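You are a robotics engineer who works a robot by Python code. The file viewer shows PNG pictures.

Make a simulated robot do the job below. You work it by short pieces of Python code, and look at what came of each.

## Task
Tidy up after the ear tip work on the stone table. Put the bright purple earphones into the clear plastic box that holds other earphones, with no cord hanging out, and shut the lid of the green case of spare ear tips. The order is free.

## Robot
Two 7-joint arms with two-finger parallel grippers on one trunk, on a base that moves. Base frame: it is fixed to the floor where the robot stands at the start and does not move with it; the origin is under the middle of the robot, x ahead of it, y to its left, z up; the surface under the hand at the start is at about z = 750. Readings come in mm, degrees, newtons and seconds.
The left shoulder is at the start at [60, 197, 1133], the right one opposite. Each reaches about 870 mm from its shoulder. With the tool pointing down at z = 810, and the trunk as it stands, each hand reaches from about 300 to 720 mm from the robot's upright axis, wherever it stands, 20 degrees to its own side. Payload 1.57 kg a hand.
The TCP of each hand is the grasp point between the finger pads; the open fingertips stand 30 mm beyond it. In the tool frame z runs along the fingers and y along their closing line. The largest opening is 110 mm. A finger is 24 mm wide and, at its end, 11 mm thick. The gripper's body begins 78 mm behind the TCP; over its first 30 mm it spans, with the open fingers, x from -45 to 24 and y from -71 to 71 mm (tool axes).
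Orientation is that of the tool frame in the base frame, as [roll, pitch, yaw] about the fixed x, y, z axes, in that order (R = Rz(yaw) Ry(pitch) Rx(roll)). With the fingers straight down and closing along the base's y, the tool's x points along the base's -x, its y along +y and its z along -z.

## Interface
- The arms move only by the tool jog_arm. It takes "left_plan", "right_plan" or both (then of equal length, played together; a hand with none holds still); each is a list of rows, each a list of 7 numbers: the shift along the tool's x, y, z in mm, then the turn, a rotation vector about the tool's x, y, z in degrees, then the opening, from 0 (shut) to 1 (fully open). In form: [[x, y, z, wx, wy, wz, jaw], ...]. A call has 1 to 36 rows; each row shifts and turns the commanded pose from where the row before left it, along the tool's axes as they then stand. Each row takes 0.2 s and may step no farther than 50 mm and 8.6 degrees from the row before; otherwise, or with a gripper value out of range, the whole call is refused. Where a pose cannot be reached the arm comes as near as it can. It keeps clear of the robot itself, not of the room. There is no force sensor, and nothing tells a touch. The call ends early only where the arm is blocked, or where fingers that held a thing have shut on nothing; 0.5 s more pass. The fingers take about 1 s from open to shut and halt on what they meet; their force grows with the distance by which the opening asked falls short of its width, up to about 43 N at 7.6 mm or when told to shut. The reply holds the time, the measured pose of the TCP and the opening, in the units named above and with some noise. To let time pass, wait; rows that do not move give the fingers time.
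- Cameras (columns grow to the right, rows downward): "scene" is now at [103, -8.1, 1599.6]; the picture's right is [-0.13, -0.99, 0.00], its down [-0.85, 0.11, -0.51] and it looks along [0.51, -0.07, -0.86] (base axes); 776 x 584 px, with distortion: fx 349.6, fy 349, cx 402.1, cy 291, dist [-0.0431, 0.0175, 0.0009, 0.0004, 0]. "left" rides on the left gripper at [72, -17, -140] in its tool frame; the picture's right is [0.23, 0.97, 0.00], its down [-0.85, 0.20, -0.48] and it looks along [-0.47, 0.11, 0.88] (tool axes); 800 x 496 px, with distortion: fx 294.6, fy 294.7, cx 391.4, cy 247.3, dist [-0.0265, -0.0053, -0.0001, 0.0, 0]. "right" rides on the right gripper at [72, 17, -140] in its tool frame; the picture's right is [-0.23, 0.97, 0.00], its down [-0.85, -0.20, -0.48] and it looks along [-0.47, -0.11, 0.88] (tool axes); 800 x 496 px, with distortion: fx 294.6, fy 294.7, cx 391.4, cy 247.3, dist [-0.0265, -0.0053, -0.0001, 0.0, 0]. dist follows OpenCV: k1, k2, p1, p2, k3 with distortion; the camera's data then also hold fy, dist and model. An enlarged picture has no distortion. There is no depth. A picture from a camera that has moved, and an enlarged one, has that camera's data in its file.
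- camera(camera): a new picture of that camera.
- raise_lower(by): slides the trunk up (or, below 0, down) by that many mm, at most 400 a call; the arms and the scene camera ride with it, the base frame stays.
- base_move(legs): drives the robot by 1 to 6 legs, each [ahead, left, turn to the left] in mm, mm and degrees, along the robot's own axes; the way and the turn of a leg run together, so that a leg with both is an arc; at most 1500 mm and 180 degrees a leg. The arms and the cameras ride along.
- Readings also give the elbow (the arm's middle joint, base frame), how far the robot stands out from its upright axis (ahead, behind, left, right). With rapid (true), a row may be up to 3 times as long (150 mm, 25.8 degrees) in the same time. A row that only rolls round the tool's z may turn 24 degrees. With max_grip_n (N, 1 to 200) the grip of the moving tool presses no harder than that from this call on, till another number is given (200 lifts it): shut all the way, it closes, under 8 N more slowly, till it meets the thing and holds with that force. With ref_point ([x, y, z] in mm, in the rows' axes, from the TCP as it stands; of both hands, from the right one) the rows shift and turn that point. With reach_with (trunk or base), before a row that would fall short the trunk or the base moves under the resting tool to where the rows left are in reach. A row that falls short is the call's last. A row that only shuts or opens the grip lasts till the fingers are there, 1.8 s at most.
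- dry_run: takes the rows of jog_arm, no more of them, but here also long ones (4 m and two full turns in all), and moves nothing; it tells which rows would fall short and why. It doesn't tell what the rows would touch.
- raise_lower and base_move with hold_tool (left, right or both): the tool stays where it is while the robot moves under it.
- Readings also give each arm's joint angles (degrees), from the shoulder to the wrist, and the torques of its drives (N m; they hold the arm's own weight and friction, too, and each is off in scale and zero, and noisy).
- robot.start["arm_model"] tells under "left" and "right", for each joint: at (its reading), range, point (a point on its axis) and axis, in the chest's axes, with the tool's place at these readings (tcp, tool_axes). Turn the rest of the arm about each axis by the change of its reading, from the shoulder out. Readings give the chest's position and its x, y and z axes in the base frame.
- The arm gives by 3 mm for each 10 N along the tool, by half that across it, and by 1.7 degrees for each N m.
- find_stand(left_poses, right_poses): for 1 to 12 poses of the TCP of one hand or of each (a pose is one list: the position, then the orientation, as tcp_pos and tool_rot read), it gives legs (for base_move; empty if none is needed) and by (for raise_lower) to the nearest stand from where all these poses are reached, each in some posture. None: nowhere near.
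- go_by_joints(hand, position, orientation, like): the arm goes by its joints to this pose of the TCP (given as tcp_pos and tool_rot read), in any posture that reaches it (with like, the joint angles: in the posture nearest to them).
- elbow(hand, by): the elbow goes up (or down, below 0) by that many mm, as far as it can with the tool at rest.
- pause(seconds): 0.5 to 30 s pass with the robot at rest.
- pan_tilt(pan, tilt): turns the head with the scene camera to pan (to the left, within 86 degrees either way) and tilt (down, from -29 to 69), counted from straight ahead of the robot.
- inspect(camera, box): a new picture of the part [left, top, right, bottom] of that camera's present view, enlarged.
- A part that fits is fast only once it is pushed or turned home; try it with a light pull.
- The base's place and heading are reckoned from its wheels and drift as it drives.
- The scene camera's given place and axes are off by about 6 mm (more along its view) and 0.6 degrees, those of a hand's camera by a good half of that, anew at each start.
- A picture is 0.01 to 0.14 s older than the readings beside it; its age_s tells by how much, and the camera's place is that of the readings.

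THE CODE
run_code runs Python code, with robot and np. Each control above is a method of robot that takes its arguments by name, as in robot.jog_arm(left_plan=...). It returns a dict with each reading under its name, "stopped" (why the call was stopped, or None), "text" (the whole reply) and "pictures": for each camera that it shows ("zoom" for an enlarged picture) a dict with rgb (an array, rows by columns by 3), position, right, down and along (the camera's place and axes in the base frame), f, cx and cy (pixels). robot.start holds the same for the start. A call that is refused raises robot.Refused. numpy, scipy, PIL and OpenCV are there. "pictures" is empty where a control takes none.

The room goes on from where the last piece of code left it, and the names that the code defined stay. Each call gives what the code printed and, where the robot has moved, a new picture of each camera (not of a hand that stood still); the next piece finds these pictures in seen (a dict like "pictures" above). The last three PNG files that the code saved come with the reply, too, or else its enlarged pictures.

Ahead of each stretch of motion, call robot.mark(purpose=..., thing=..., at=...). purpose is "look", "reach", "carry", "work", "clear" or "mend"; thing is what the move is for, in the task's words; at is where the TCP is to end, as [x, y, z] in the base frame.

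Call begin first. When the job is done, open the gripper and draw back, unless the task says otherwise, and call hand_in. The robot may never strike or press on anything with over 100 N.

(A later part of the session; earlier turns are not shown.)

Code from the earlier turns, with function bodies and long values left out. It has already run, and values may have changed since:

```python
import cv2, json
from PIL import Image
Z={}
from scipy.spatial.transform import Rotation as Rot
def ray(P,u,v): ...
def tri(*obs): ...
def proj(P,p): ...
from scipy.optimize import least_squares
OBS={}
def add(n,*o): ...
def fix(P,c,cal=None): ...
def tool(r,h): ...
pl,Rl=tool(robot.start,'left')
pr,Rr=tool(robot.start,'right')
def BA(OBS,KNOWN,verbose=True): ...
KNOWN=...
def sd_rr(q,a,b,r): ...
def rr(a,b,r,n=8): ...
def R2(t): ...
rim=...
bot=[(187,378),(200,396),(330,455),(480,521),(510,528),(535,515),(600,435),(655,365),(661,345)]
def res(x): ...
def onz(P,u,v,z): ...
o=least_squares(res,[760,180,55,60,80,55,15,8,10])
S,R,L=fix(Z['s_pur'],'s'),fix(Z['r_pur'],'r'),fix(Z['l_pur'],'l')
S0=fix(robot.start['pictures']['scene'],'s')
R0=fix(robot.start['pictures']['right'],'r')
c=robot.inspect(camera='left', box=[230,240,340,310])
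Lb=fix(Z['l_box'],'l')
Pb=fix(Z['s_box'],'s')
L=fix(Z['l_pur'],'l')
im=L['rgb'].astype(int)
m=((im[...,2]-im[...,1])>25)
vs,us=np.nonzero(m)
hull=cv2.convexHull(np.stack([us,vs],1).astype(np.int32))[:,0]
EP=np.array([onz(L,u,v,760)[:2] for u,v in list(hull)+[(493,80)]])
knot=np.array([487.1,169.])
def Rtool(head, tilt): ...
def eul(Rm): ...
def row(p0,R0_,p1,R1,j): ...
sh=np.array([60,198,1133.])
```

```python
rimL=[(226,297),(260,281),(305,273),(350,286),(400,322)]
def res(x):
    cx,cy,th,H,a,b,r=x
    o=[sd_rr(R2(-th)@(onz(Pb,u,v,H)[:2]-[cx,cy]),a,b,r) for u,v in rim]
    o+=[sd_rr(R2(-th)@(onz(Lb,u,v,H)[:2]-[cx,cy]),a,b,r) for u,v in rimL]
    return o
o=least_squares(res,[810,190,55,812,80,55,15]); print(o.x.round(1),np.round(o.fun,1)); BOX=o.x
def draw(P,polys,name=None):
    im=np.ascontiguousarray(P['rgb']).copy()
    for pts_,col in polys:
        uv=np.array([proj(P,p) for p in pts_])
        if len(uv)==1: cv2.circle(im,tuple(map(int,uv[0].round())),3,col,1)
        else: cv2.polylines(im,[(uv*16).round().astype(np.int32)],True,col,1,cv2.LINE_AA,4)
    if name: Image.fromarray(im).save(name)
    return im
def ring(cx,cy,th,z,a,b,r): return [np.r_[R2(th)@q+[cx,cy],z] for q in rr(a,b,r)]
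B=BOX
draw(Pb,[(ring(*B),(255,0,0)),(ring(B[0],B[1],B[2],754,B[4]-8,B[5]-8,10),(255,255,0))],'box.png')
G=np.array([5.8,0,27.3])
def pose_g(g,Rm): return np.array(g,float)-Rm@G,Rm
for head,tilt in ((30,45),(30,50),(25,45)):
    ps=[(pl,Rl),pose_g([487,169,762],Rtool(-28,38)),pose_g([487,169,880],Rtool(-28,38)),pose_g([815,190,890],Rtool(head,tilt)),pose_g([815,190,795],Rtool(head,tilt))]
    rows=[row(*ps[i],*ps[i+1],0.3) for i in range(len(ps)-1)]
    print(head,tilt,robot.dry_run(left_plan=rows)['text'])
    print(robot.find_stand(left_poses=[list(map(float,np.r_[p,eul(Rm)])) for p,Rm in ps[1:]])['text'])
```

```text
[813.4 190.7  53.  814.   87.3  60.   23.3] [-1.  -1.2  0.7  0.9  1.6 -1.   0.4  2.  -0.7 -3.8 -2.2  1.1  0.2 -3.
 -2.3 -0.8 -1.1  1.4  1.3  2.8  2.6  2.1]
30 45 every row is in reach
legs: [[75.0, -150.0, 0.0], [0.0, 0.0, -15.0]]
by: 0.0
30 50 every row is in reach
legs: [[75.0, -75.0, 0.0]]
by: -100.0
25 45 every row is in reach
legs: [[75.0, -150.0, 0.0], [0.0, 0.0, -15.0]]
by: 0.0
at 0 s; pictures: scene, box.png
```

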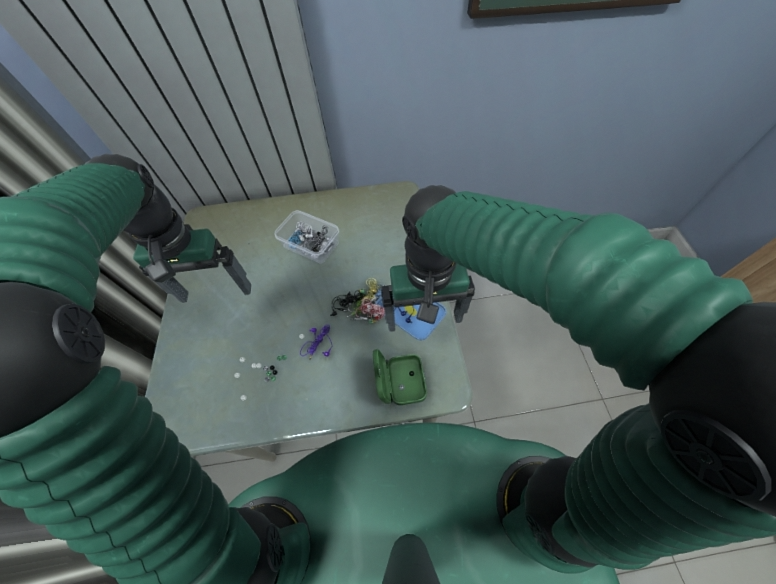

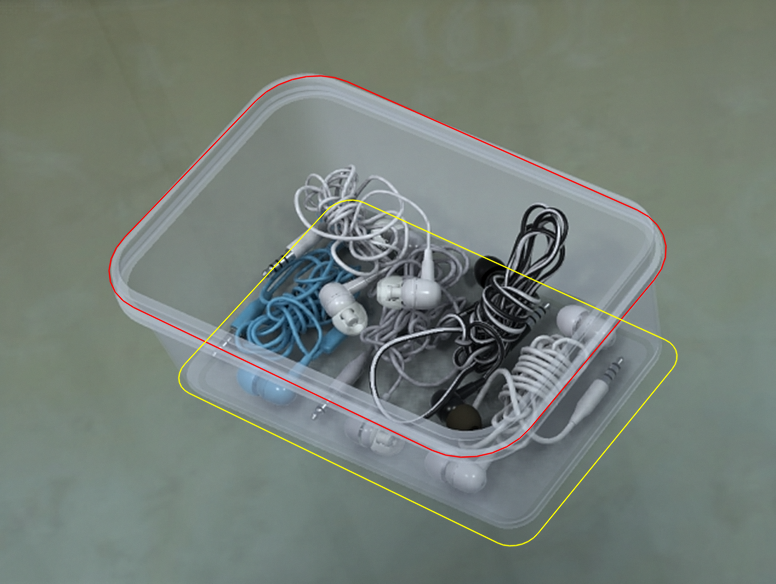

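```python
from scipy.spatial.transform import Slerp
from scipy.ndimage import gaussian_filter1d
CMD={'left':[pl.copy(),Rl.copy(),1.0],'right':[pr.copy(),Rr.copy(),1.0]}
def path(h,wps,v=30,w=6,smooth=0.08,nmin=3):
    # wps: list of (p,R,jaw); one flowing path with eased ends and rounded corners
    W=[tuple(CMD[h])]+[(np.array(p,float),Rm,j) for p,Rm,j in wps]
    d=[max(np.linalg.norm(W[i+1][0]-W[i][0])/v,np.degrees(Rot.from_matrix(W[i][1].T@W[i+1][1]).magnitude())/w,1e-3) for i in range(len(W)-1)]
    s=np.r_[0,np.cumsum(d)]; T=s[-1]; s/=T
    N=400; u=np.linspace(0,1,N+1)
    P=np.stack([np.interp(u,s,[x[0][k] for x in W]) for k in range(3)],1)
    Rs=Slerp(s,Rot.from_matrix([x[1] for x in W]))(u); r0=Rs[N//2]
    X=np.c_[P,(r0.inv()*Rs).as_rotvec()]
    if smooth and len(W)>2:
        X=gaussian_filter1d(np.r_[2*X[0]-X[:0:-1],X,2*X[-1]-X[-2::-1]],smooth*N,axis=0)[N:2*N+1]
    n=max(nmin,int(np.ceil(T))+2)
    wt=np.minimum(1,np.minimum(np.arange(1,n+1),np.arange(n,0,-1))/3.); t=np.cumsum(wt)/wt.sum()
    out=[]
    for ti in t:
        x=np.array([np.interp(ti,u,X[:,k]) for k in range(6)])
        out.append((x[:3],(r0*Rot.from_rotvec(x[3:])).as_matrix(),float(np.clip(np.interp(ti,s,[a[2] for a in W]),0,1))))
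    return out
def rows_of(h,ps):
    prev=CMD[h]; rows=[]
    for q in ps: rows.append(row(prev[0],prev[1],*q)); prev=q
    return rows
def play(h,ps,**kw):
    r=robot.jog_arm(**{h+'_plan':rows_of(h,ps)},**kw)
    CMD[h]=list(ps[-1]); p,Rm=tool(r,h)
    print('stopped:',r['stopped'],'| rows',len(ps),'| tcp',p,'err',p-CMD[h][0],'rot err',Rot.from_matrix(Rm@CMD[h][1].T).as_rotvec(degrees=True),'gap',r[h+'_finger_gap'],'q',r[h+'_joint angles'],'tau',r[h+'_joint torques'],'chest',r['chest position'])
    if r['stopped']: print(r['text'])
    return r
for head,tilt in ((35,45),(40,45),(45,45),(30,40),(30,35),(35,40)):
    ps=[(pl,Rl),pose_g([487,169,762],Rtool(-28,35)),pose_g([487,169,880],Rtool(-28,35)),pose_g([820,193,890],Rtool(head,tilt)),pose_g([820,193,795],Rtool(head,tilt))]
    print(head,tilt,robot.dry_run(left_plan=[row(*ps[i],*ps[i+1],0.3) for i in range(len(ps)-1)])['text'])
Rg=Rtool(-28,35)
ppre,_=pose_g([487-15*.883,169+15*.469,762+55],Rg)
ps=path('left',[(ppre,Rg,0.36)],v=35)
t=robot.dry_run(left_plan=rows_of('left',ps))['text']; print(t)
if 'every row' in t:
    robot.mark(purpose='reach',thing='bright purple earphones',at=list(map(float,pose_g([487,169,762],Rg)[0])))
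    r=play('left',ps)
```

```text
35 45 left hand would fall short: row 4 (row 4: the arm is stretched; short by 24.0 mm and 0.0 degrees; the last pose is in reach with the trunk moved by -50.0 mm; with reach_with the robot looks for a place from which the rows are in reach)
40 45 left hand would fall short: row 3, 4 (row 3: the arm is stretched; short by 4.0 mm and 1.0 degrees; no clear posture reaches the last pose from here; it does with the base 71.0 mm ahead and -71.0 to the left; it does with the tool turned by [-16.0, -14.0, -21.0] degrees about the base axes; with reach_with the robot looks for a place from which the rows are in reach)
45 45 left hand would fall short: row 3, 4 (row 3: the arm is stretched; short by 13.0 mm and 3.0 degrees; no clear posture reaches the last pose from here; it does with the base 71.0 mm ahead and -71.0 to the left; it does with the tool turned by [-15.0, -15.0, -21.0] degrees about the base axes; with reach_with the robot looks for a place from which the rows are in reach)
30 40 left hand would fall short: row 4 (row 4: the arm is stretched; short by 24.0 mm and 0.0 degrees; the last pose is in reach with the trunk moved by -50.0 mm; with reach_with the robot looks for a place from which the rows are in reach)
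30 35 left hand would fall short: row 3, 4 (row 3: the arm is stretched; short by 9.0 mm and 2.0 degrees; no clear posture reaches the last pose from here; it does with the base 100.0 mm ahead and 0.0 to the left; it does with the tool turned by [-4.0, -27.0, -12.0] degrees about the base axes; with reach_with the robot looks for a place from which the rows are in reach)
35 40 left hand would fall short: row 3, 4 (row 3: the arm is stretched; short by 4.0 mm and 1.0 degrees; no clear posture reaches the last pose from here; it does with the base 100.0 mm ahead and 0.0 to the left; it does with the tool turned by [-1.0, -27.0, -14.0] degrees about the base axes; with reach_with the robot looks for a place from which the rows are in reach)
every row is in reach
stopped: None | rows 10 | tcp [462.4 181.8 844.4] err [-1.7  0.6  1.7] rot err [-0.1  0.   0.1] gap 40.1 q [52.4, 52.3, 44.1, 136.4, 13.5, -21.8, -69.7] tau [-1.84, -12.23, 4.12, -2.25, -0.01, -0.2, -0.13] chest [1.3, 2.2, 1132.7]
at 3 s; pictures: scene, left
```

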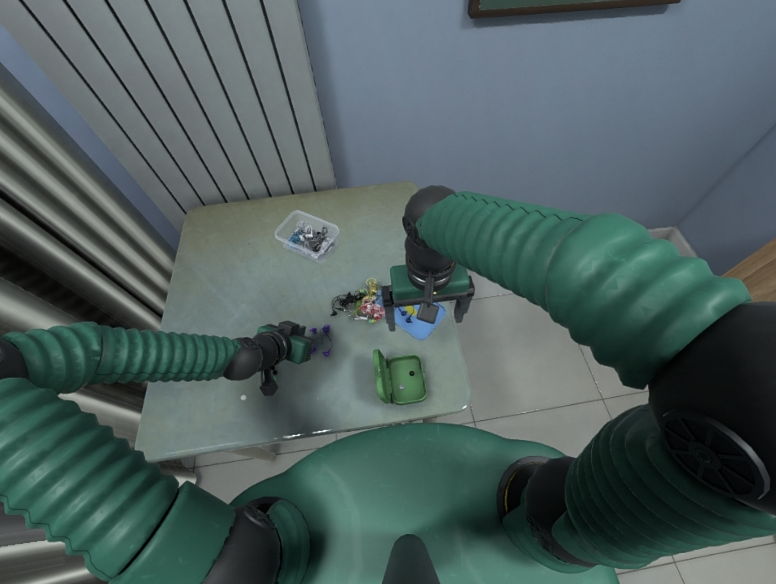

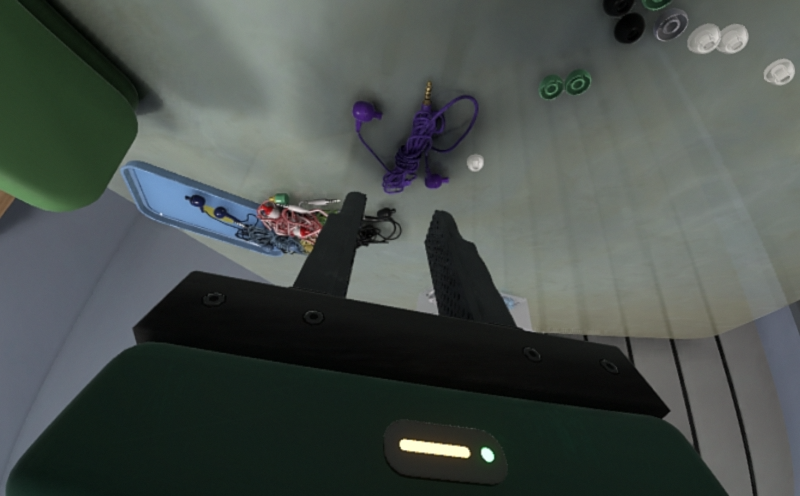

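```python
r1=r
Z['l1_pur']=robot.inspect(camera='left', box=[310,72,530,232])['pictures']['zoom']
Z['l1_tips']=robot.inspect(camera='left', box=[525,0,800,150])['pictures']['zoom']
Z['r1_pur']=robot.inspect(camera='right', box=[520,90,720,220])['pictures']['zoom']
for k in ('l1_pur','l1_tips','r1_pur'): print(k, {a:(b if a!='rgb' else b.shape) for a,b in Z[k].items()})
print(r['text'])
```

```text
l1_pur {'position': array([331.3, 231.5, 918.3]), 'right': array([ 0.3,  0.9, -0.1]), 'down': array([ 0.5, -0. ,  0.9]), 'along': array([ 0.8, -0.3, -0.5]), 'f': 902.0, 'cx': 310.1, 'cy': 546.0, 'age_s': 0.053, 'rgb': (499, 800, 3)}
l1_tips {'position': array([331.3, 231.5, 918.3]), 'right': array([ 0.3,  0.9, -0.1]), 'down': array([ 0.5, -0. ,  0.9]), 'along': array([ 0.8, -0.3, -0.5]), 'f': 634.6, 'cx': -290.6, 'cy': 684.9, 'age_s': 0.053, 'rgb': (499, 800, 3)}
r1_pur {'position': array([ 301.4,  -61.4, 1200.4]), 'right': array([ 0.2,  1. , -0. ]), 'down': array([ 0.9, -0.2,  0.5]), 'along': array([ 0.5, -0.1, -0.9]), 'f': 1049.4, 'cx': -454.3, 'cy': 596.9, 'age_s': 0.018, 'rgb': (499, 800, 3)}
time_s: 3.0
left_tcp_pos: [462.4, 181.8, 844.4]
left_tool_rot: [-179.9, 35.0, 152.2]
left_finger_gap: 40.1
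left_joint angles: [52.4, 52.3, 44.1, 136.4, 13.5, -21.8, -69.7]
left_joint torques: [-1.84, -12.23, 4.12, -2.25, -0.01, -0.2, -0.13]
left_elbow: [236.5, 387.2, 1305.8]
right_tcp_pos: [373.0, -77.5, 1059.4]
right_tool_rot: [-179.9, -0.1, 180.0]
right_finger_gap: 110.0
right_joint angles: [-19.6, 3.3, 1.3, 119.5, -0.1, 57.3, 20.9]
right_joint torques: [0.03, -7.27, -0.01, -6.53, -0.01, 0.03, 0.01]
right_elbow: [111.1, -179.7, 1441.0]
left joints allow a turn about the tool's z of: [200.0, -300.0]
trunk travel left (down, up): [-628.0, 362.0]
robot x, y, heading: [3.7, 1.4, 0.0]
stands out: [501.0, 290.0, 467.0, 282.0]
chest position: [1.3, 2.2, 1132.7]
chest axes: [[1.0, 0.0, -0.0017], [0.0, 1.0, -0.0011], [0.0017, 0.0011, 1.0]]
head pan, tilt: [-7.5, 59.1]
at 3 s; pictures: 039_zoom.png, 040_zoom.png, 041_zoom.png
```

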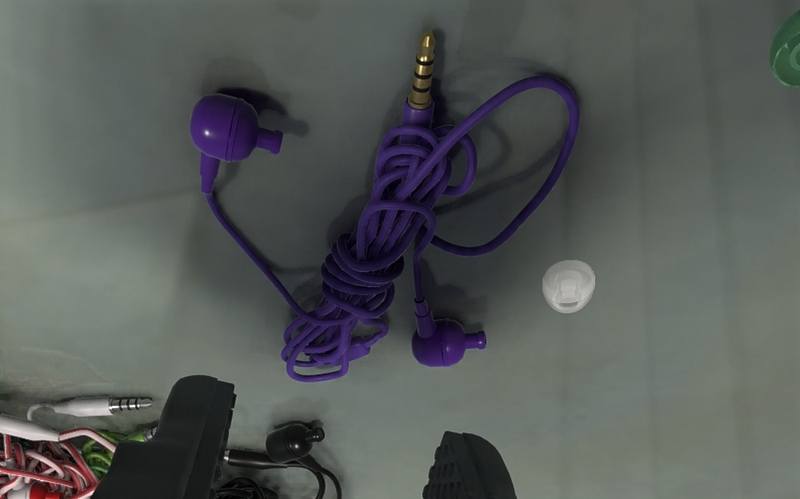

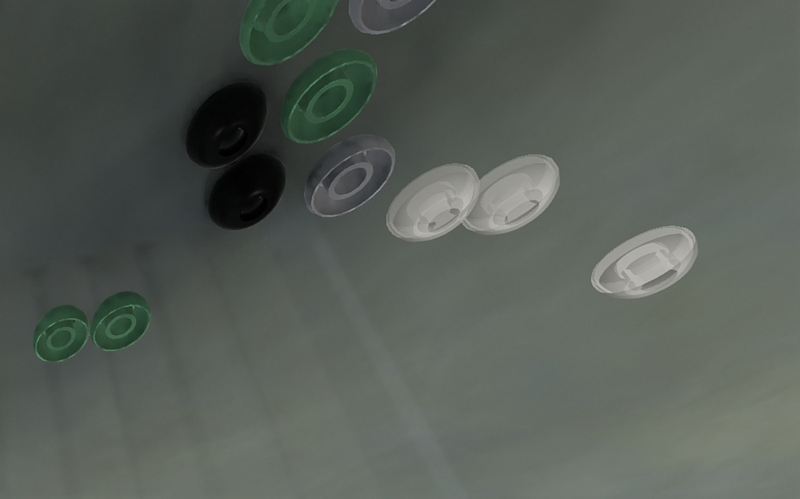

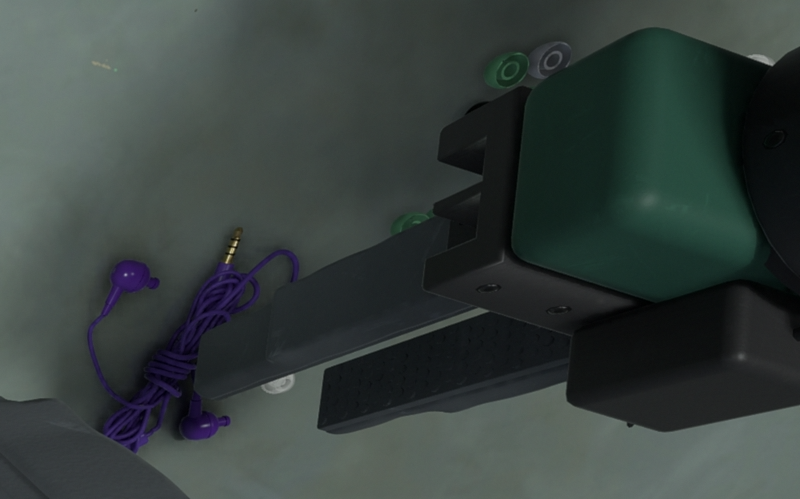

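```python
P=Z['l1_pur']
for k,uv in {'jack':(430,32),'budA':(224,128),'budB':(438,342),'nozA':(281,143),'nozB':(485,340),'wj':(152,402)}.items(): add(k,('l',P,*uv))
P=Z['l1_tips']
for k,uv in {'g1':(59,339),'g2':(120,328),'g3':(330,103),'v2':(351,182)}.items(): add(k,('l',P,*uv))
p1,R1=tool(r1,'left')
for c,P in (('l',Z['l1_pur']),('r',Z['r1_pur'])):
    for y in (-20,20): print(c,y,[proj(fix(P,c),p1+R1@[x,y,30]) for x in (12,-12)],[proj(P,p1+R1@[x,y,30]) for x in (12,-12)])
cal0,PT0=BA(OBS,[],False); print(cal0,[(k,PT0[k]) for k in ('spot','budA','budB','jack')])
K2=KNOWN+[('l',Z['l1_pur'],234,385,p1+R1@[12,-20,30],5),('l',Z['l1_pur'],445,431,p1+R1@[12,20,30],5),('r',Z['r1_pur'],324,368,p1+R1@[12,20,30],3),('r',Z['r1_pur'],319,428,p1+R1@[-12,20,30],3)]
CAL,PT=BA(OBS,K2)
```

```text
l -20 [array([252.3, 390.2]), array([230.3, 498.4])] [array([229.1, 387.2]), array([208., 495.])]
l 20 [array([448.7, 432.8]), array([415.7, 536.2])] [array([424.9, 430.4]), array([392.9, 533.3])]
r -20 [array([224.1, 343.7]), array([215.7, 405.3])] [array([227.3, 342.3]), array([219.1, 403.6])]
r 20 [array([318.8, 371.1]), array([311.1, 432. ])] [array([322., 369.]), array([314.6, 429.7])]
{'s': array([-2.7,  0.4, -9.4,  0. , -0.6,  0.7]), 'r': array([ 1.6, -0.8,  4. ,  0.2,  0.5, -0.2]), 'l': array([-0.6, -0.9,  1.7,  0. , -0. ,  0.2])} [('spot', array([ 623.7, -114.5,  748.2])), ('budA', array([442.8, 155.5, 756.8])), ('budB', array([515.6, 187.7, 757. ])), ('jack', array([434.2, 200.1, 753.1]))]
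cost 15.818507090723447 224
s [-2.7 -0.2 -6.3  0.1 -0.4  0.7]
r [ 0.6  0.5  6.2  0.1  0.3 -0.2]
l [-1.3 -1.   5.7 -0.  -0.5  0.1]
jack [437.2 196.6 751.4]
budA [445.6 152.  755.3]
budB [518.4 184.  755.5]
wtip [506.  217.7 751.8]
gtip [451.3 261.2 756.2]
nozA [451.2 163.  756.3]
nozB [518.4 196.2 756.5]
t1 [362.  358.8 753.3]
t2 [421.4 379.7 753.7]
t3 [461.4 370.4 753.8]
g1 [451.2 260.9 757.6]
g2 [450.7 273.6 758.1]
g3 [413.5 298.1 757.6]
g4 [399.1 287.1 757.4]
v1 [398.9 302.1 757.7]
v2 [428.4 307.5 757.7]
nb1 [509.3 -68.3 758.1]
nb2 [532.4 -59.1 757.9]
nn1 [502.  -77.9 757.5]
yn [522.2  17.6 755. ]
rn [521.7  12.1 762.4]
spot [ 625.4 -118.2  748.6]
wj [537.8  87.7 751.5]
gj [546.2  93.6 753.8]
black [363.6 -55.9 762.6]
grey [333.7 -27.  762.2]
hingeFar [378.5   1.8 775.7]
hingeNear [318.1   1.  777.1]
catchFar [360.1 -85.4 771.4]
catchNear [340.8 -86.6 770.8]
stripFar [358.2  17.9 862.1]
stripNear [338.1  17.7 861.2]
at 3 s; pictures: none, as the robot has not moved
```

```python
S,R,L,L1=fix(Z['s_pur'],'s'),fix(Z['r_pur'],'r'),fix(Z['l_pur'],'l'),fix(Z['l1_pur'],'l')
kn,e=tri((S,382,279),(R,325,304),(L,360,290),(L1,362,268)); print('knot',kn,e)
ax=np.array([np.cos(np.radians(-28)),np.sin(np.radians(-28)),0]); ac=np.array([-ax[1],ax[0],0])
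def loc(p): return np.array([(p-kn)@ax,(p-kn)@ac,p[2]])
def curve_match(Pa,uv,Pc,poly):
    poly=np.array(poly,float); best=None
    dense=np.concatenate([np.linspace(poly[i],poly[i+1],30) for i in range(len(poly)-1)])
    for z in np.arange(745,785,0.25):
        p=onz(Pa,*uv,z); d=np.linalg.norm(dense-proj(Pc,p),axis=1).min()
        if best is None or d<best[0]: best=(d,p)
    return best
loopR=[(388,266),(410,271),(440,271),(470,259),(495,230),(520,188),(533,150),(530,122),(510,114),(480,130),(450,160)]
for uv in ((441,286),(460,299),(490,301),(530,284),(570,252),(588,210)):
    d,p=curve_match(L,uv,R,loopR); print('loop',loc(p),round(d,1))
cA=[(218,216),(200,236),(196,265),(205,300),(222,337),(250,360),(285,368),(315,350)]
for uv in ((246,150),(246,200),(258,255),(272,298),(288,326),(315,342)):
    d,p=curve_match(L,uv,R,cA); print('cordA',loc(p),round(d,1))
cB=[(372,342),(367,312),(375,292),(400,265),(420,238),(421,218)]
for uv in ((407,354),(414,320),(428,285),(444,258)):
    d,p=curve_match(L,uv,R,cB); print('cordB',loc(p),round(d,1))
for k in ('jack','budA','budB','wtip'): print(k,loc(PT[k]))
# top view in the bundle's axes
sc=6; uu,vv=np.meshgrid(np.arange(800),np.arange(600))
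W=kn+((uu-400)/sc)[...,None]*ax+((300-vv)/sc)[...,None]*ac
q=W-L['position']; mx=L['cx']+L['f']*(q@L['right'])/(q@L['along']); my=L['cy']+L['f']*(q@L['down'])/(q@L['along'])
im=cv2.remap(L['rgb'],mx.astype('f4'),my.astype('f4'),cv2.INTER_LINEAR)
for a in range(-60,61,10):
    for b in range(-40,41,10): cv2.circle(im,(400+a*sc,300-b*sc),2 if (a or b) else 5,(255,255,0),-1)
Image.fromarray(im).save('top.png')
```

```text
knot [489.6 170.3 755.4] [1.2, 0.6, 0.3, 0.3]
loop [-16.3  15.5 764.8] 0.1
loop [-14.2  19.3 753.8] 0.1
loop [-19.9  25.7 758.8] 0.3
loop [-28.9  30.6 756. ] 0.4
loop [-40.5  33.5 752. ] 0.5
loop [-50.6  31.2 750. ] 0.3
cordA [ -7.8 -38.4 751.2] 0.3
cordA [  2.  -33.  750.2] 0.1
cordA [ 10.7 -24.4 750.8] 0.3
cordA [ 16.4 -16.2 753. ] 0.2
cordA [ 16.9  -8.3 761. ] 0.2
cordA [ 18.   -2.6 753.8] 0.1
cordB [  4.8  16.6 755.2] 0.5
cordB [ -2.2  13.1 752.2] 0.3
cordB [-12.2  11.8 755.5] 0.4
cordB [-20.4  11.7 758. ] 0.1
jack [-58.6  -1.4 751.4]
budA [-30.3 -36.8 755.3]
budB [ 19.   25.6 755.5]
wtip [ -7.8  49.5 751.8]
at 3 s; pictures: top.png
```

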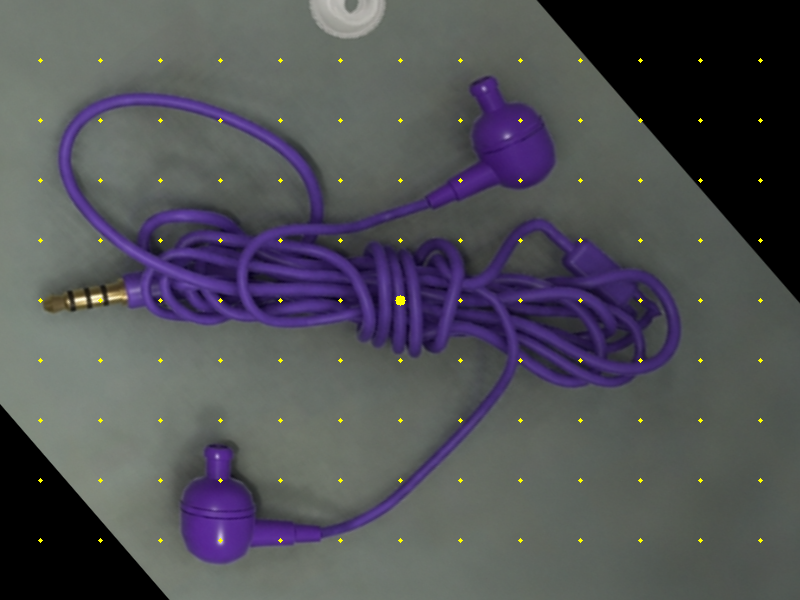

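```python
Rg=Rtool(-30,35)
corner=kn+ax*(-4)+ac*0.5; corner[2]=752.0
pg=corner-Rg@[12,0,30]
off=p1-CMD['left'][0]
print(pg,off)
mid=pg+[0,0,22]-ax*2
ps=path('left',[(mid-off,Rg,0.36),(pg-off,Rg,0.36)],v=14)
robot.mark(purpose='reach',thing='bright purple earphones',at=list(map(float,pg)))
r=play('left',ps); r2=r
Z['l2']=robot.inspect(camera='left', box=[290,90,530,260])['pictures']['zoom']
Z['r2']=robot.inspect(camera='right', box=[520,135,640,215])['pictures']['zoom']
```

```text
[479.9 176.3 783.5] [-1.7  0.6  1.7]
stopped: None | rows 7 | tcp [480.  175.  784.3] err [-1.6 -0.7  2.6] rot err [ 0.1  0.1 -0.1] gap 40.1 q [47.5, 64.4, 38.7, 127.9, 8.2, -24.2, -71.9] tau [-1.2, -13.4, 4.51, -0.77, -0.01, -0.29, -0.15] chest [1.5, 2.2, 1132.7]
at 5 s; pictures: scene, left, 043_zoom.png, 044_zoom.png
```

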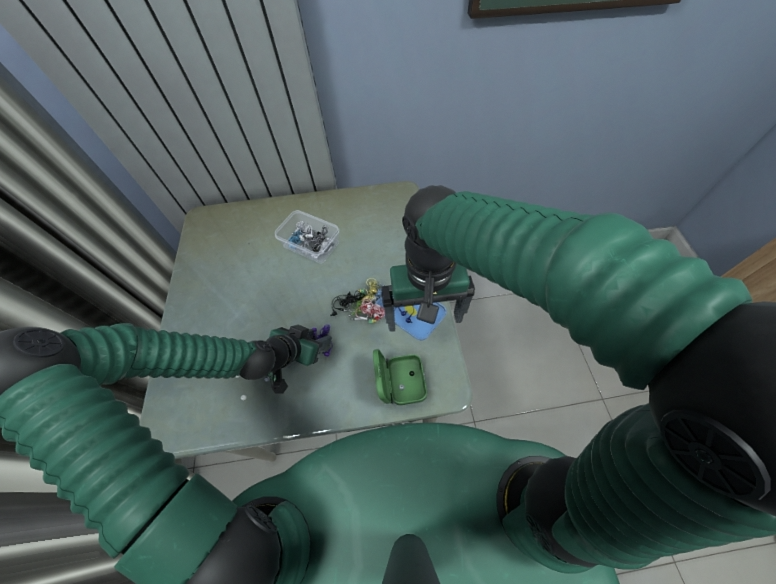

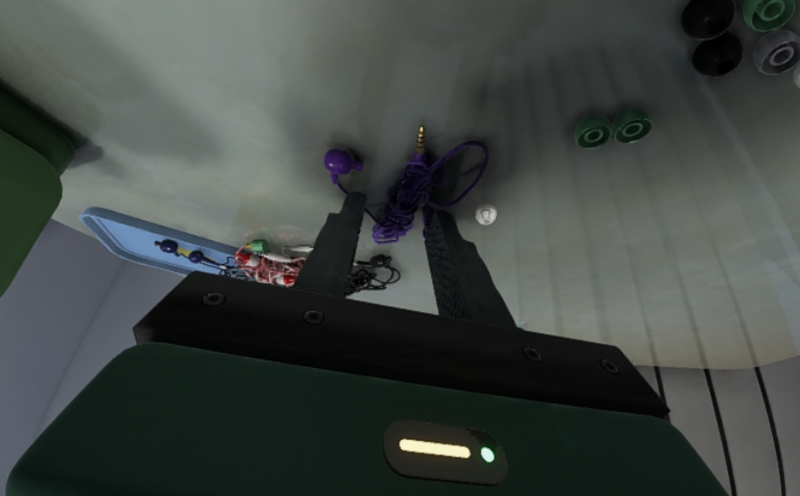

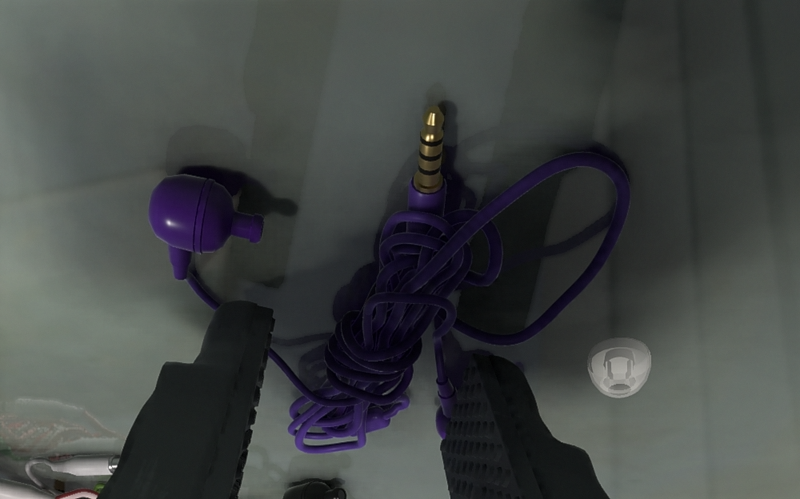

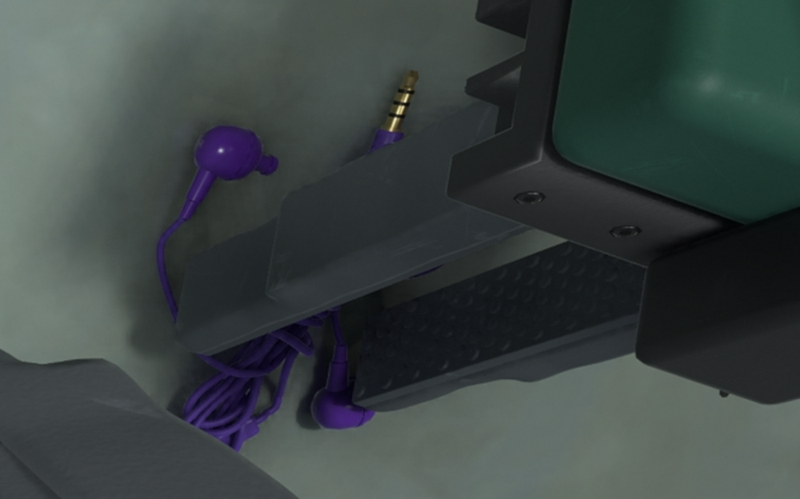

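```python
L2=fix(Z['l2'],'l'); L=fix(Z['l_pur'],'l'); L1=fix(Z['l1_pur'],'l')
for k,a,b,c_ in (('budA',(192,213),(224,128),(297,73)),('jack',(436,104),(430,32),(493,82)),('nozA',(262,229),(281,143),(340,113)),('knot',(373,349),(362,268),(360,290))):
    print(k,tri((L2,*a),(L1,*b)),tri((L2,*a),(L,*c_)))
p2,Rm2=tool(r2,'left'); print('corner',p2+Rm2@[12,0,30])
p,Rm,j=CMD['left']
ps=[(p+[0,0,-1.3],Rm,0.30),(p+[0,0,-1.3],Rm,0.0)]
r=play('left',ps,max_grip_n=15); r3=r
Z['l3']=robot.inspect(camera='left', box=[290,90,530,260])['pictures']['zoom']
Z['r3']=robot.inspect(camera='right', box=[520,135,640,215])['pictures']['zoom']
```

```text
budA (array([447.8, 150.4, 752.3]), [0.1, 0.1]) (array([445.4, 152.4, 755. ]), [0.1, 0.1])
jack (array([439.9, 195.9, 746.7]), [0.1, 0.1]) (array([437.3, 196.5, 750.1]), [0.5, 0.5])
nozA (array([453.2, 161.7, 753.2]), [0.1, 0.1]) (array([451.5, 162.8, 755. ]), [0.1, 0.1])
knot (array([492.3, 169.4, 752.2]), [0.2, 0.2]) (array([489.5, 170.3, 754.4]), [0.4, 0.4])
corner [486.3 171.3 752.8]
stopped: None | rows 2 | tcp [480.1 174.8 783.5] err [-1.5 -0.9  3.1] rot err [-0.1 -0.   0. ] gap 17.2 q [47.6, 64.7, 38.7, 127.8, 7.9, -24.2, -71.8] tau [-1.54, -13.91, 5.19, -0.67, -0.06, -0.02, -0.08] chest [1.5, 2.2, 1132.7]
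at 7 s; pictures: scene, left, 047_zoom.png, 048_zoom.png
```

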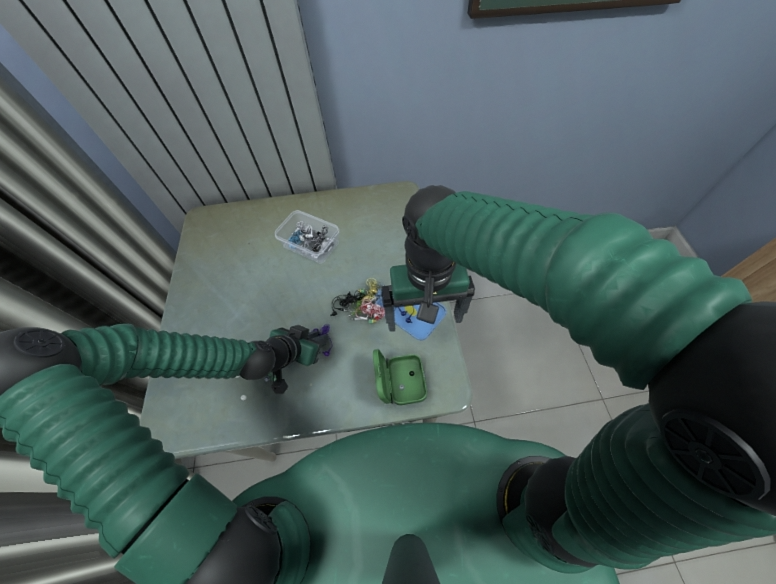

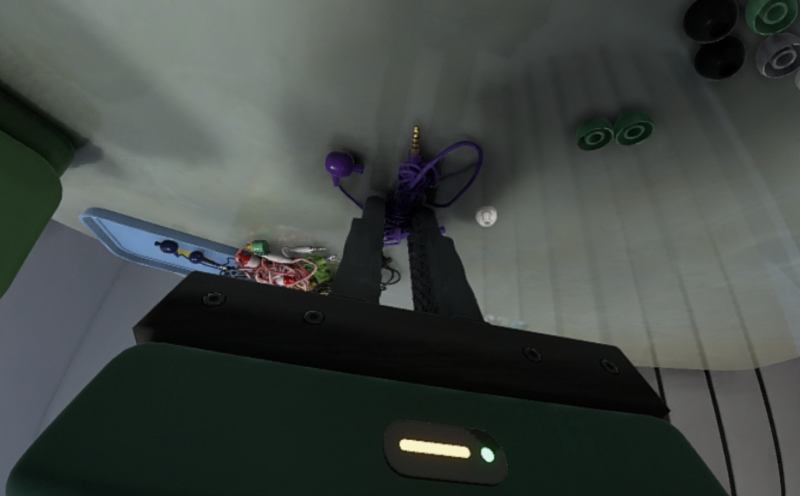

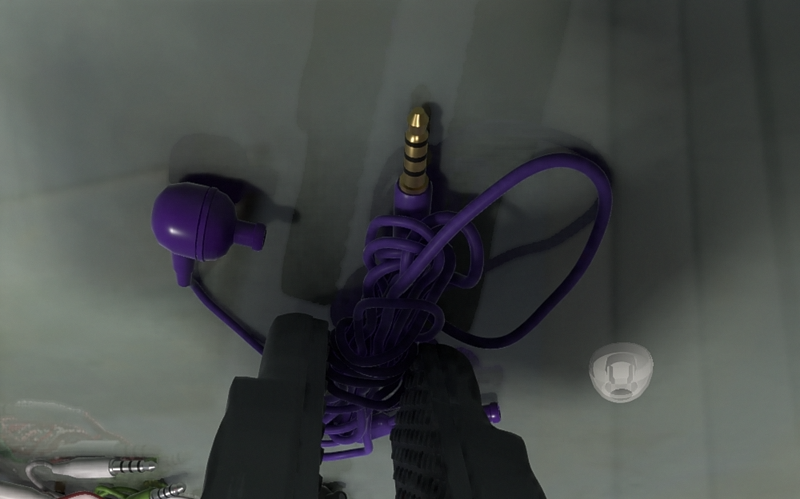

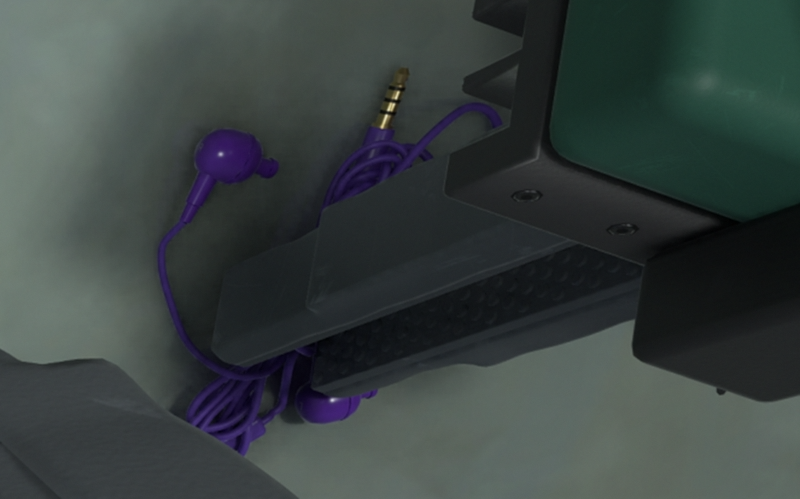

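```python
p3,Rm3=tool(r3,'left')
G=Rm3.T@(np.array([489.6,170.3,756.])-p3); G[1]=0; print('G',G)
off=np.array([-1.5,-0.5,2.4])
robot.mark(purpose='carry',thing='bright purple earphones',at=list(map(float,pose_g([818,192,797],Rtool(30,45))[0])))
w1=pose_g(np.array([490,170,835])-off,Rtool(-30,35)); w2=pose_g(np.array([525,178,905])-off,Rtool(-20,37))
ps=path('left',[(*w1,0),(*w2,0)],v=20)
r=play('left',ps); r4=r
Z['l4']=robot.inspect(camera='left', box=[270,60,550,280])['pictures']['zoom']
Z['s4']=robot.inspect(camera='scene', box=[250,255,370,345])['pictures']['zoom']
```

```text
G [ 7.2  0.  28.5]
stopped: None | rows 10 | tcp [514.2 181.1 931.9] err [-1.6 -1.3  2.2] rot err [ 0.  -0.3 -0.2] gap 17.4 q [48.5, 35.1, 47.6, 132.3, 26.4, -11.8, -61.8] tau [-0.93, -9.94, 3.78, -3.97, -0.01, -0.29, -0.22] chest [2.7, -0.2, 1132.6]
at 10 s; pictures: scene, left, 051_zoom.png, 052_zoom.png
```

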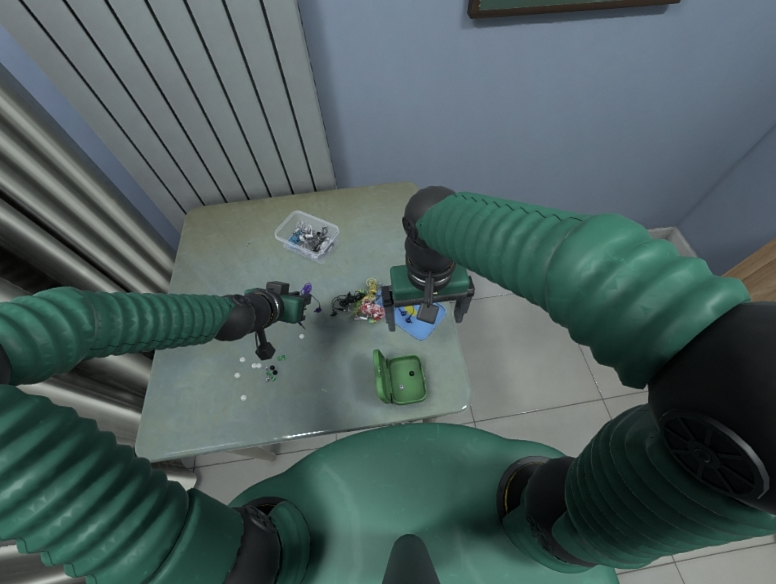

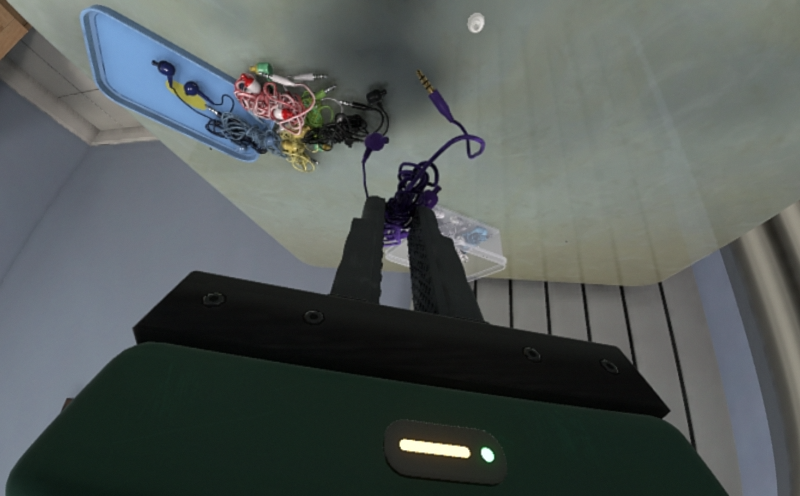

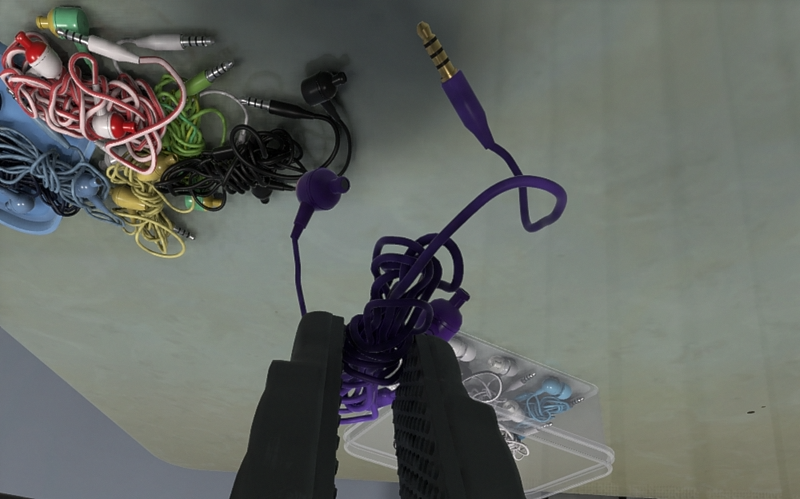

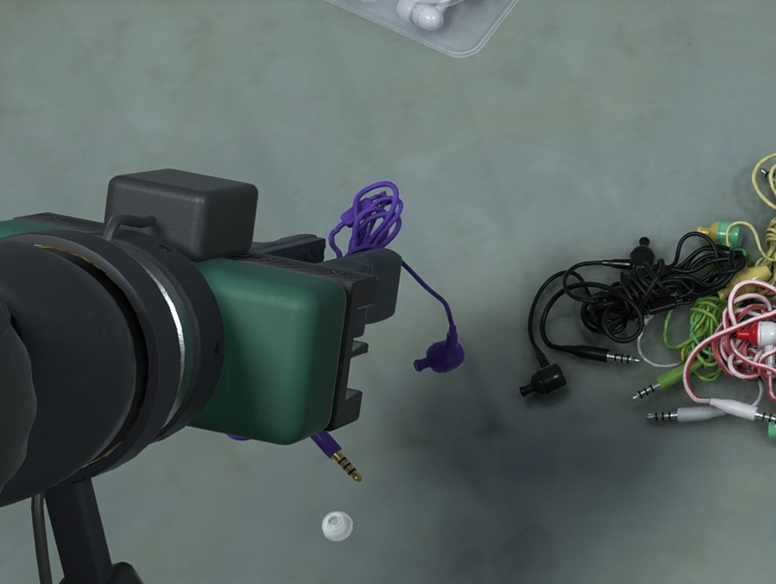

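```python
rr_=robot.camera(camera='right'); Z['r4']=rr_['pictures']['right']
Image.fromarray(Z['r4']['rgb']).save('r4.png')
L4,S4=fix(Z['l4'],'l'),fix(Z['s4'],'s')
p4,Rm4=tool(r4,'left'); g4=p4+Rm4@G; print('g',g4)
H={}
for k,a,b in (('jack',(421,23),(360,480)),('jackbase',(452,76),(334,453)),('budA',(320,189),(445,356)),('nozA',(345,184),(416,366))):
    H[k],e=tri((L4,*a),(S4,*b)); print(k,H[k],e,'local',Rot.from_euler('z',20,degrees=True).apply(H[k]-g4))
Z['l4box']=robot.inspect(camera='left', box=[370,195,520,290])['pictures']['zoom']
Image.fromarray(Z['l4box']['rgb']).save('l4box.png')
Z['r4z']=robot.inspect(camera='right', box=[560,150,740,280])['pictures']['zoom']
Image.fromarray(Z['r4z']['rgb']).save('r4z.png')
```

```text
g [525.  177.2 904.8]
jack [483.6 187.2 836.1] [0.2, 0.2] local [-42.4  -4.8 -68.7]
jackbase [492.5 195.1 844.2] [0.1, 0.1] local [-36.7   5.7 -60.6]
budA [526.6 152.6 846.8] [0.2, 0.2] local [  9.9 -22.6 -58. ]
nozA [521.2 162.5 850.9] [0.1, 0.1] local [  1.4 -15.1 -53.9]
at 10 s; pictures: r4.png, l4box.png, r4z.png
```

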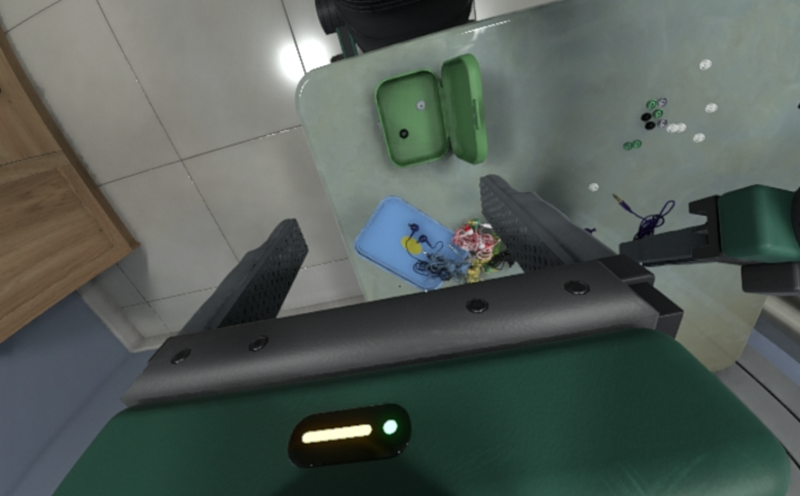

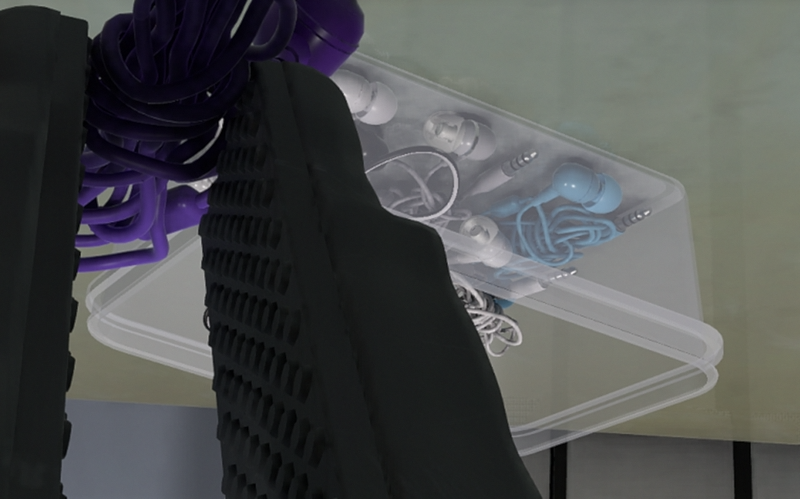

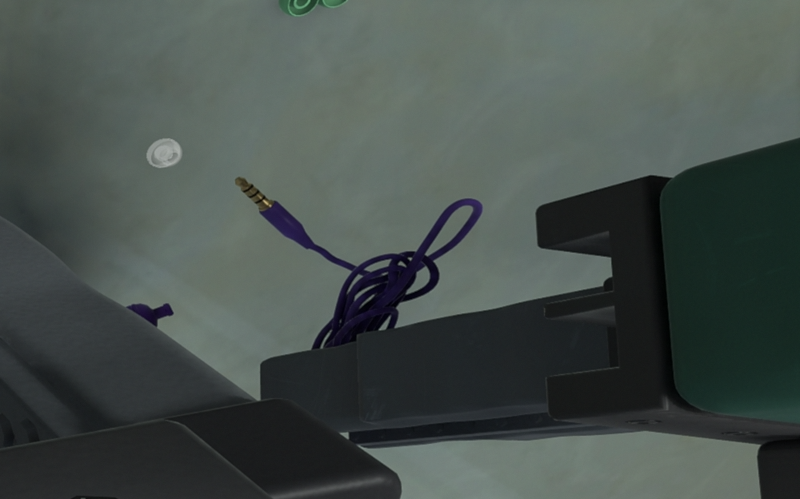

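```python
R4=fix(Z['r4z'],'r'); Lb4=fix(Z['l4box'],'l'); Pb=fix(Z['s_box'],'s'); Lb=fix(Z['l_box'],'l')
poly1=[(395,295),(420,255),(445,218),(462,203),(476,203)]
poly2=[(476,203),(478,215),(460,237),(430,258),(400,272),(365,273),(340,263),(312,246)]
def lc(p): return Rot.from_euler('z',20,degrees=True).apply(p-g4)
def cm(Pa,uv,Pc,poly):
    poly=np.array(poly,float); dense=np.concatenate([np.linspace(poly[i],poly[i+1],30) for i in range(len(poly)-1)])
    o,d=ray(Pa,*uv); c_=[(np.linalg.norm(dense-proj(Pc,o+d*t),axis=1).min(),t) for t in np.arange(100,260,.5)]
    e,t=min(c_); return o+d*t,e
for uv in ((430,255),(480,203),(520,182),(555,188)):
    p,e=cm(L4,uv,R4,poly1); print(lc(p),round(e,1))
for uv in ((562,205),(545,222),(528,228),(520,178),(493,148)):
    p,e=cm(L4,uv,R4,poly2); print(lc(p),round(e,1))
for k,a,b in (('bluebud',(277,390),(577,183)),('bluejack',(209,357),(651,211)),('greyjack',(312,419),(537,153)),('whitejack',(263,275),(578,271)),('white top',(340,175),(503,345)),('clearbud',(350,319),(480,231)),('clear2',(385,440),(447,130))):
    print(k,tri((Pb,*a),(Lb4,*b)))
# rim top edge: far sides seen in scene and in the hand camera
farS=[(113,260),(130,235),(200,156),(262,92),(305,73),(345,83),(480,139),(620,197),(650,218)]
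nearS=[(600,322),(540,405),(300,372),(150,305)]
farL=[(100,346),(150,361),(205,376),(540,452),(620,425),(700,396),(717,378),(88,325)]
botS=bot; botL=[(370,57),(500,108),(660,171),(683,184)]
def res(x):
    cx,cy,th,H,a,b,r,t,r2_=x
    f=lambda P,u,v,z,a,b,r: sd_rr(R2(-th)@(onz(P,u,v,z)[:2]-[cx,cy]),a,b,r)
    return [f(Pb,u,v,H,a,b,r) for u,v in farS]+[.3*f(Pb,u,v,H,a,b,r) for u,v in nearS]+[.5*f(Lb4,u,v,H,a,b,r) for u,v in farL]+[f(Pb,u,v,749,a-t,b-t,r2_) for u,v in botS]+[.5*f(Lb4,u,v,749,a-t,b-t,r2_) for u,v in botL]
o=least_squares(res,[815,190,54,808,85,58,18,6,10]); print(o.x.round(1),np.round(o.fun,1)); B=BOX=o.x
pl_=[(ring(*B[:7]),(255,0,0)),(ring(B[0],B[1],B[2],749,B[4]-B[7],B[5]-B[7],B[8]),(255,255,0))]
draw(Pb,pl_,'box.png'); draw(Lb4,pl_,'box2.png');
```

```text
[-41.2   4.7   1. ] 0.5
[-53.2  11.1  -4.3] 0.2
[-55.1  18.3 -10.2] 0.3
[-43.9  30.8 -23.3] 0.1
[-47.   31.1 -15.5] 0.1
[-36.8  31.7 -19.8] 3.9
[-38.1  27.2 -15.6] 3.7
[-24.7  29.7 -44.9] 0.4
[-28.1  20.6 -49.3] 0.4
bluebud (array([809.1, 245.3, 756. ]), [0.8, 0.8])
bluejack (array([829.6, 270.2, 754.1]), [0.0, 0.0])
greyjack (array([795.5, 232.7, 754. ]), [0.5, 0.5])
whitejack (array([860.1, 250.1, 761.1]), [0.8, 0.8])
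white top (array([897.7, 223.9, 771.6]), [5.2, 5.2])
clearbud (array([834. , 217.5, 761.4]), [0.6, 0.6])
clear2 (array([780.6, 206. , 755.8]), [0.5, 0.5])
[818.9 192.4  54.7 813.8  83.2  57.6  18.3   7.8   9.9] [-0.5 -0.6 -0.  -1.2 -0.   0.3 -0.1 -0.4  0.2  1.   1.5  0.1  0.   0.8
  0.2 -0.6  0.8  1.   0.7  0.7 -0.6  0.8  0.1  0.4  0.1 -1.1 -0.9  0.1
  0.5  0.1 -0.6 -0.2  0.2  0.3]
at 10 s; pictures: box.png, box2.png
```

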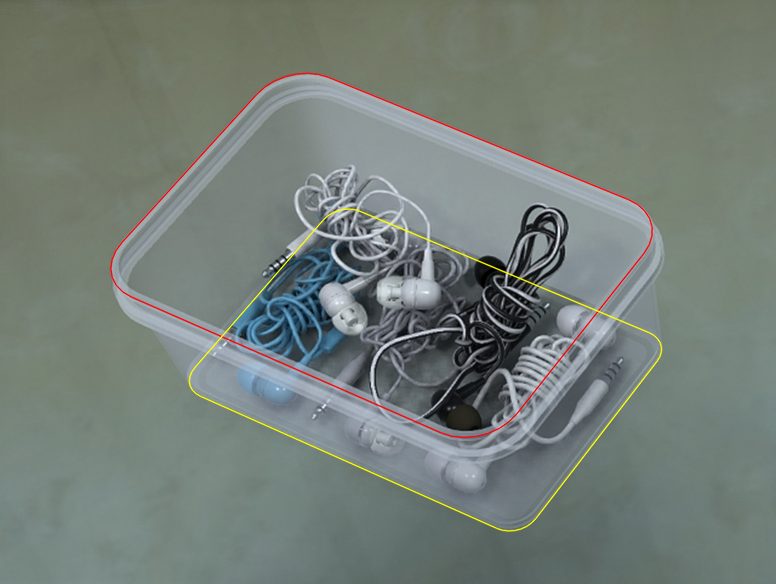

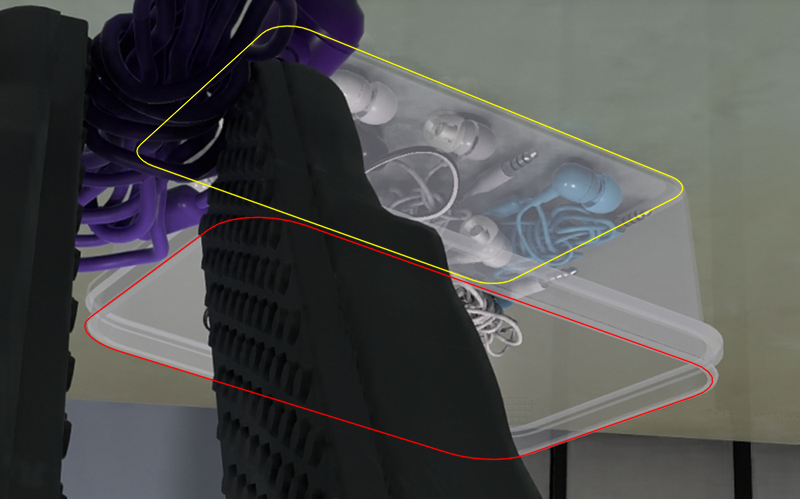

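```python
gt=np.array([821.,180.,785.])
p,Rm,j=CMD['left']
for head,tilt in ((30,45),(30,48),(28,47),(32,50),(26,45)):
    ps=[(p,Rm),pose_g(gt+[0,0,125]-off,Rtool(head,tilt)),pose_g(gt+[0,0,60]-off,Rtool(head,tilt)),pose_g(gt+[0,0,20]-off,Rtool(head,tilt)),pose_g(gt-off,Rtool(head,tilt))]
    w=ps[-1][0]-ps[-1][1][:,2]*243
    print(head,tilt,round(np.linalg.norm(w-sh)),robot.dry_run(left_plan=[row(*ps[i],*ps[i+1],0.0) for i in range(len(ps)-1)])['text'])
```

```text
30 45 630 every row is in reach
30 48 625 every row is in reach
28 47 622 every row is in reach
32 50 627 every row is in reach
26 45 622 every row is in reach
at 10 s; pictures: scene
```

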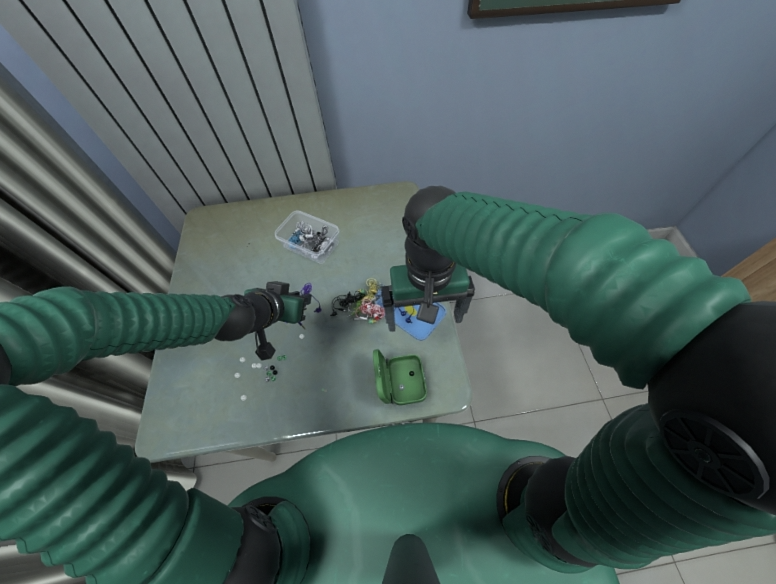

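```python
Rb=Rtool(28,48)
robot.mark(purpose='carry',thing='bright purple earphones',at=list(map(float,pose_g(gt,Rb)[0])))
w1=pose_g(np.array([690,182,925])-off,Rtool(5,44)); w2=pose_g(gt+[0,0,125]-off,Rb)
ps=path('left',[(*w1,0),(*w2,0)],v=26)
t=robot.dry_run(left_plan=rows_of('left',ps))['text']; print(t)
if 'every row' in t:
    r=play('left',ps); r5=r
    Z['l5']=robot.inspect(camera='left', box=[220,20,620,280])['pictures']['zoom']
    Z['s5']=robot.inspect(camera='scene', box=[245,175,365,270])['pictures']['zoom']
```

```text
every row is in reach
stopped: None | rows 14 | tcp [807.  170.2 936.2] err [-1.1 -2.6  4.1] rot err [ 0.1  0.2 -0.2] gap 16.7 q [-2.2, 70.8, 21.6, 47.7, 102.6, -42.3, -97.8] tau [-1.3, -22.42, 2.23, -6.7, -0.36, 0.37, -0.2] chest [2.6, -0.1, 1131.6]
at 15 s; pictures: scene, left, 065_zoom.png, 066_zoom.png
```

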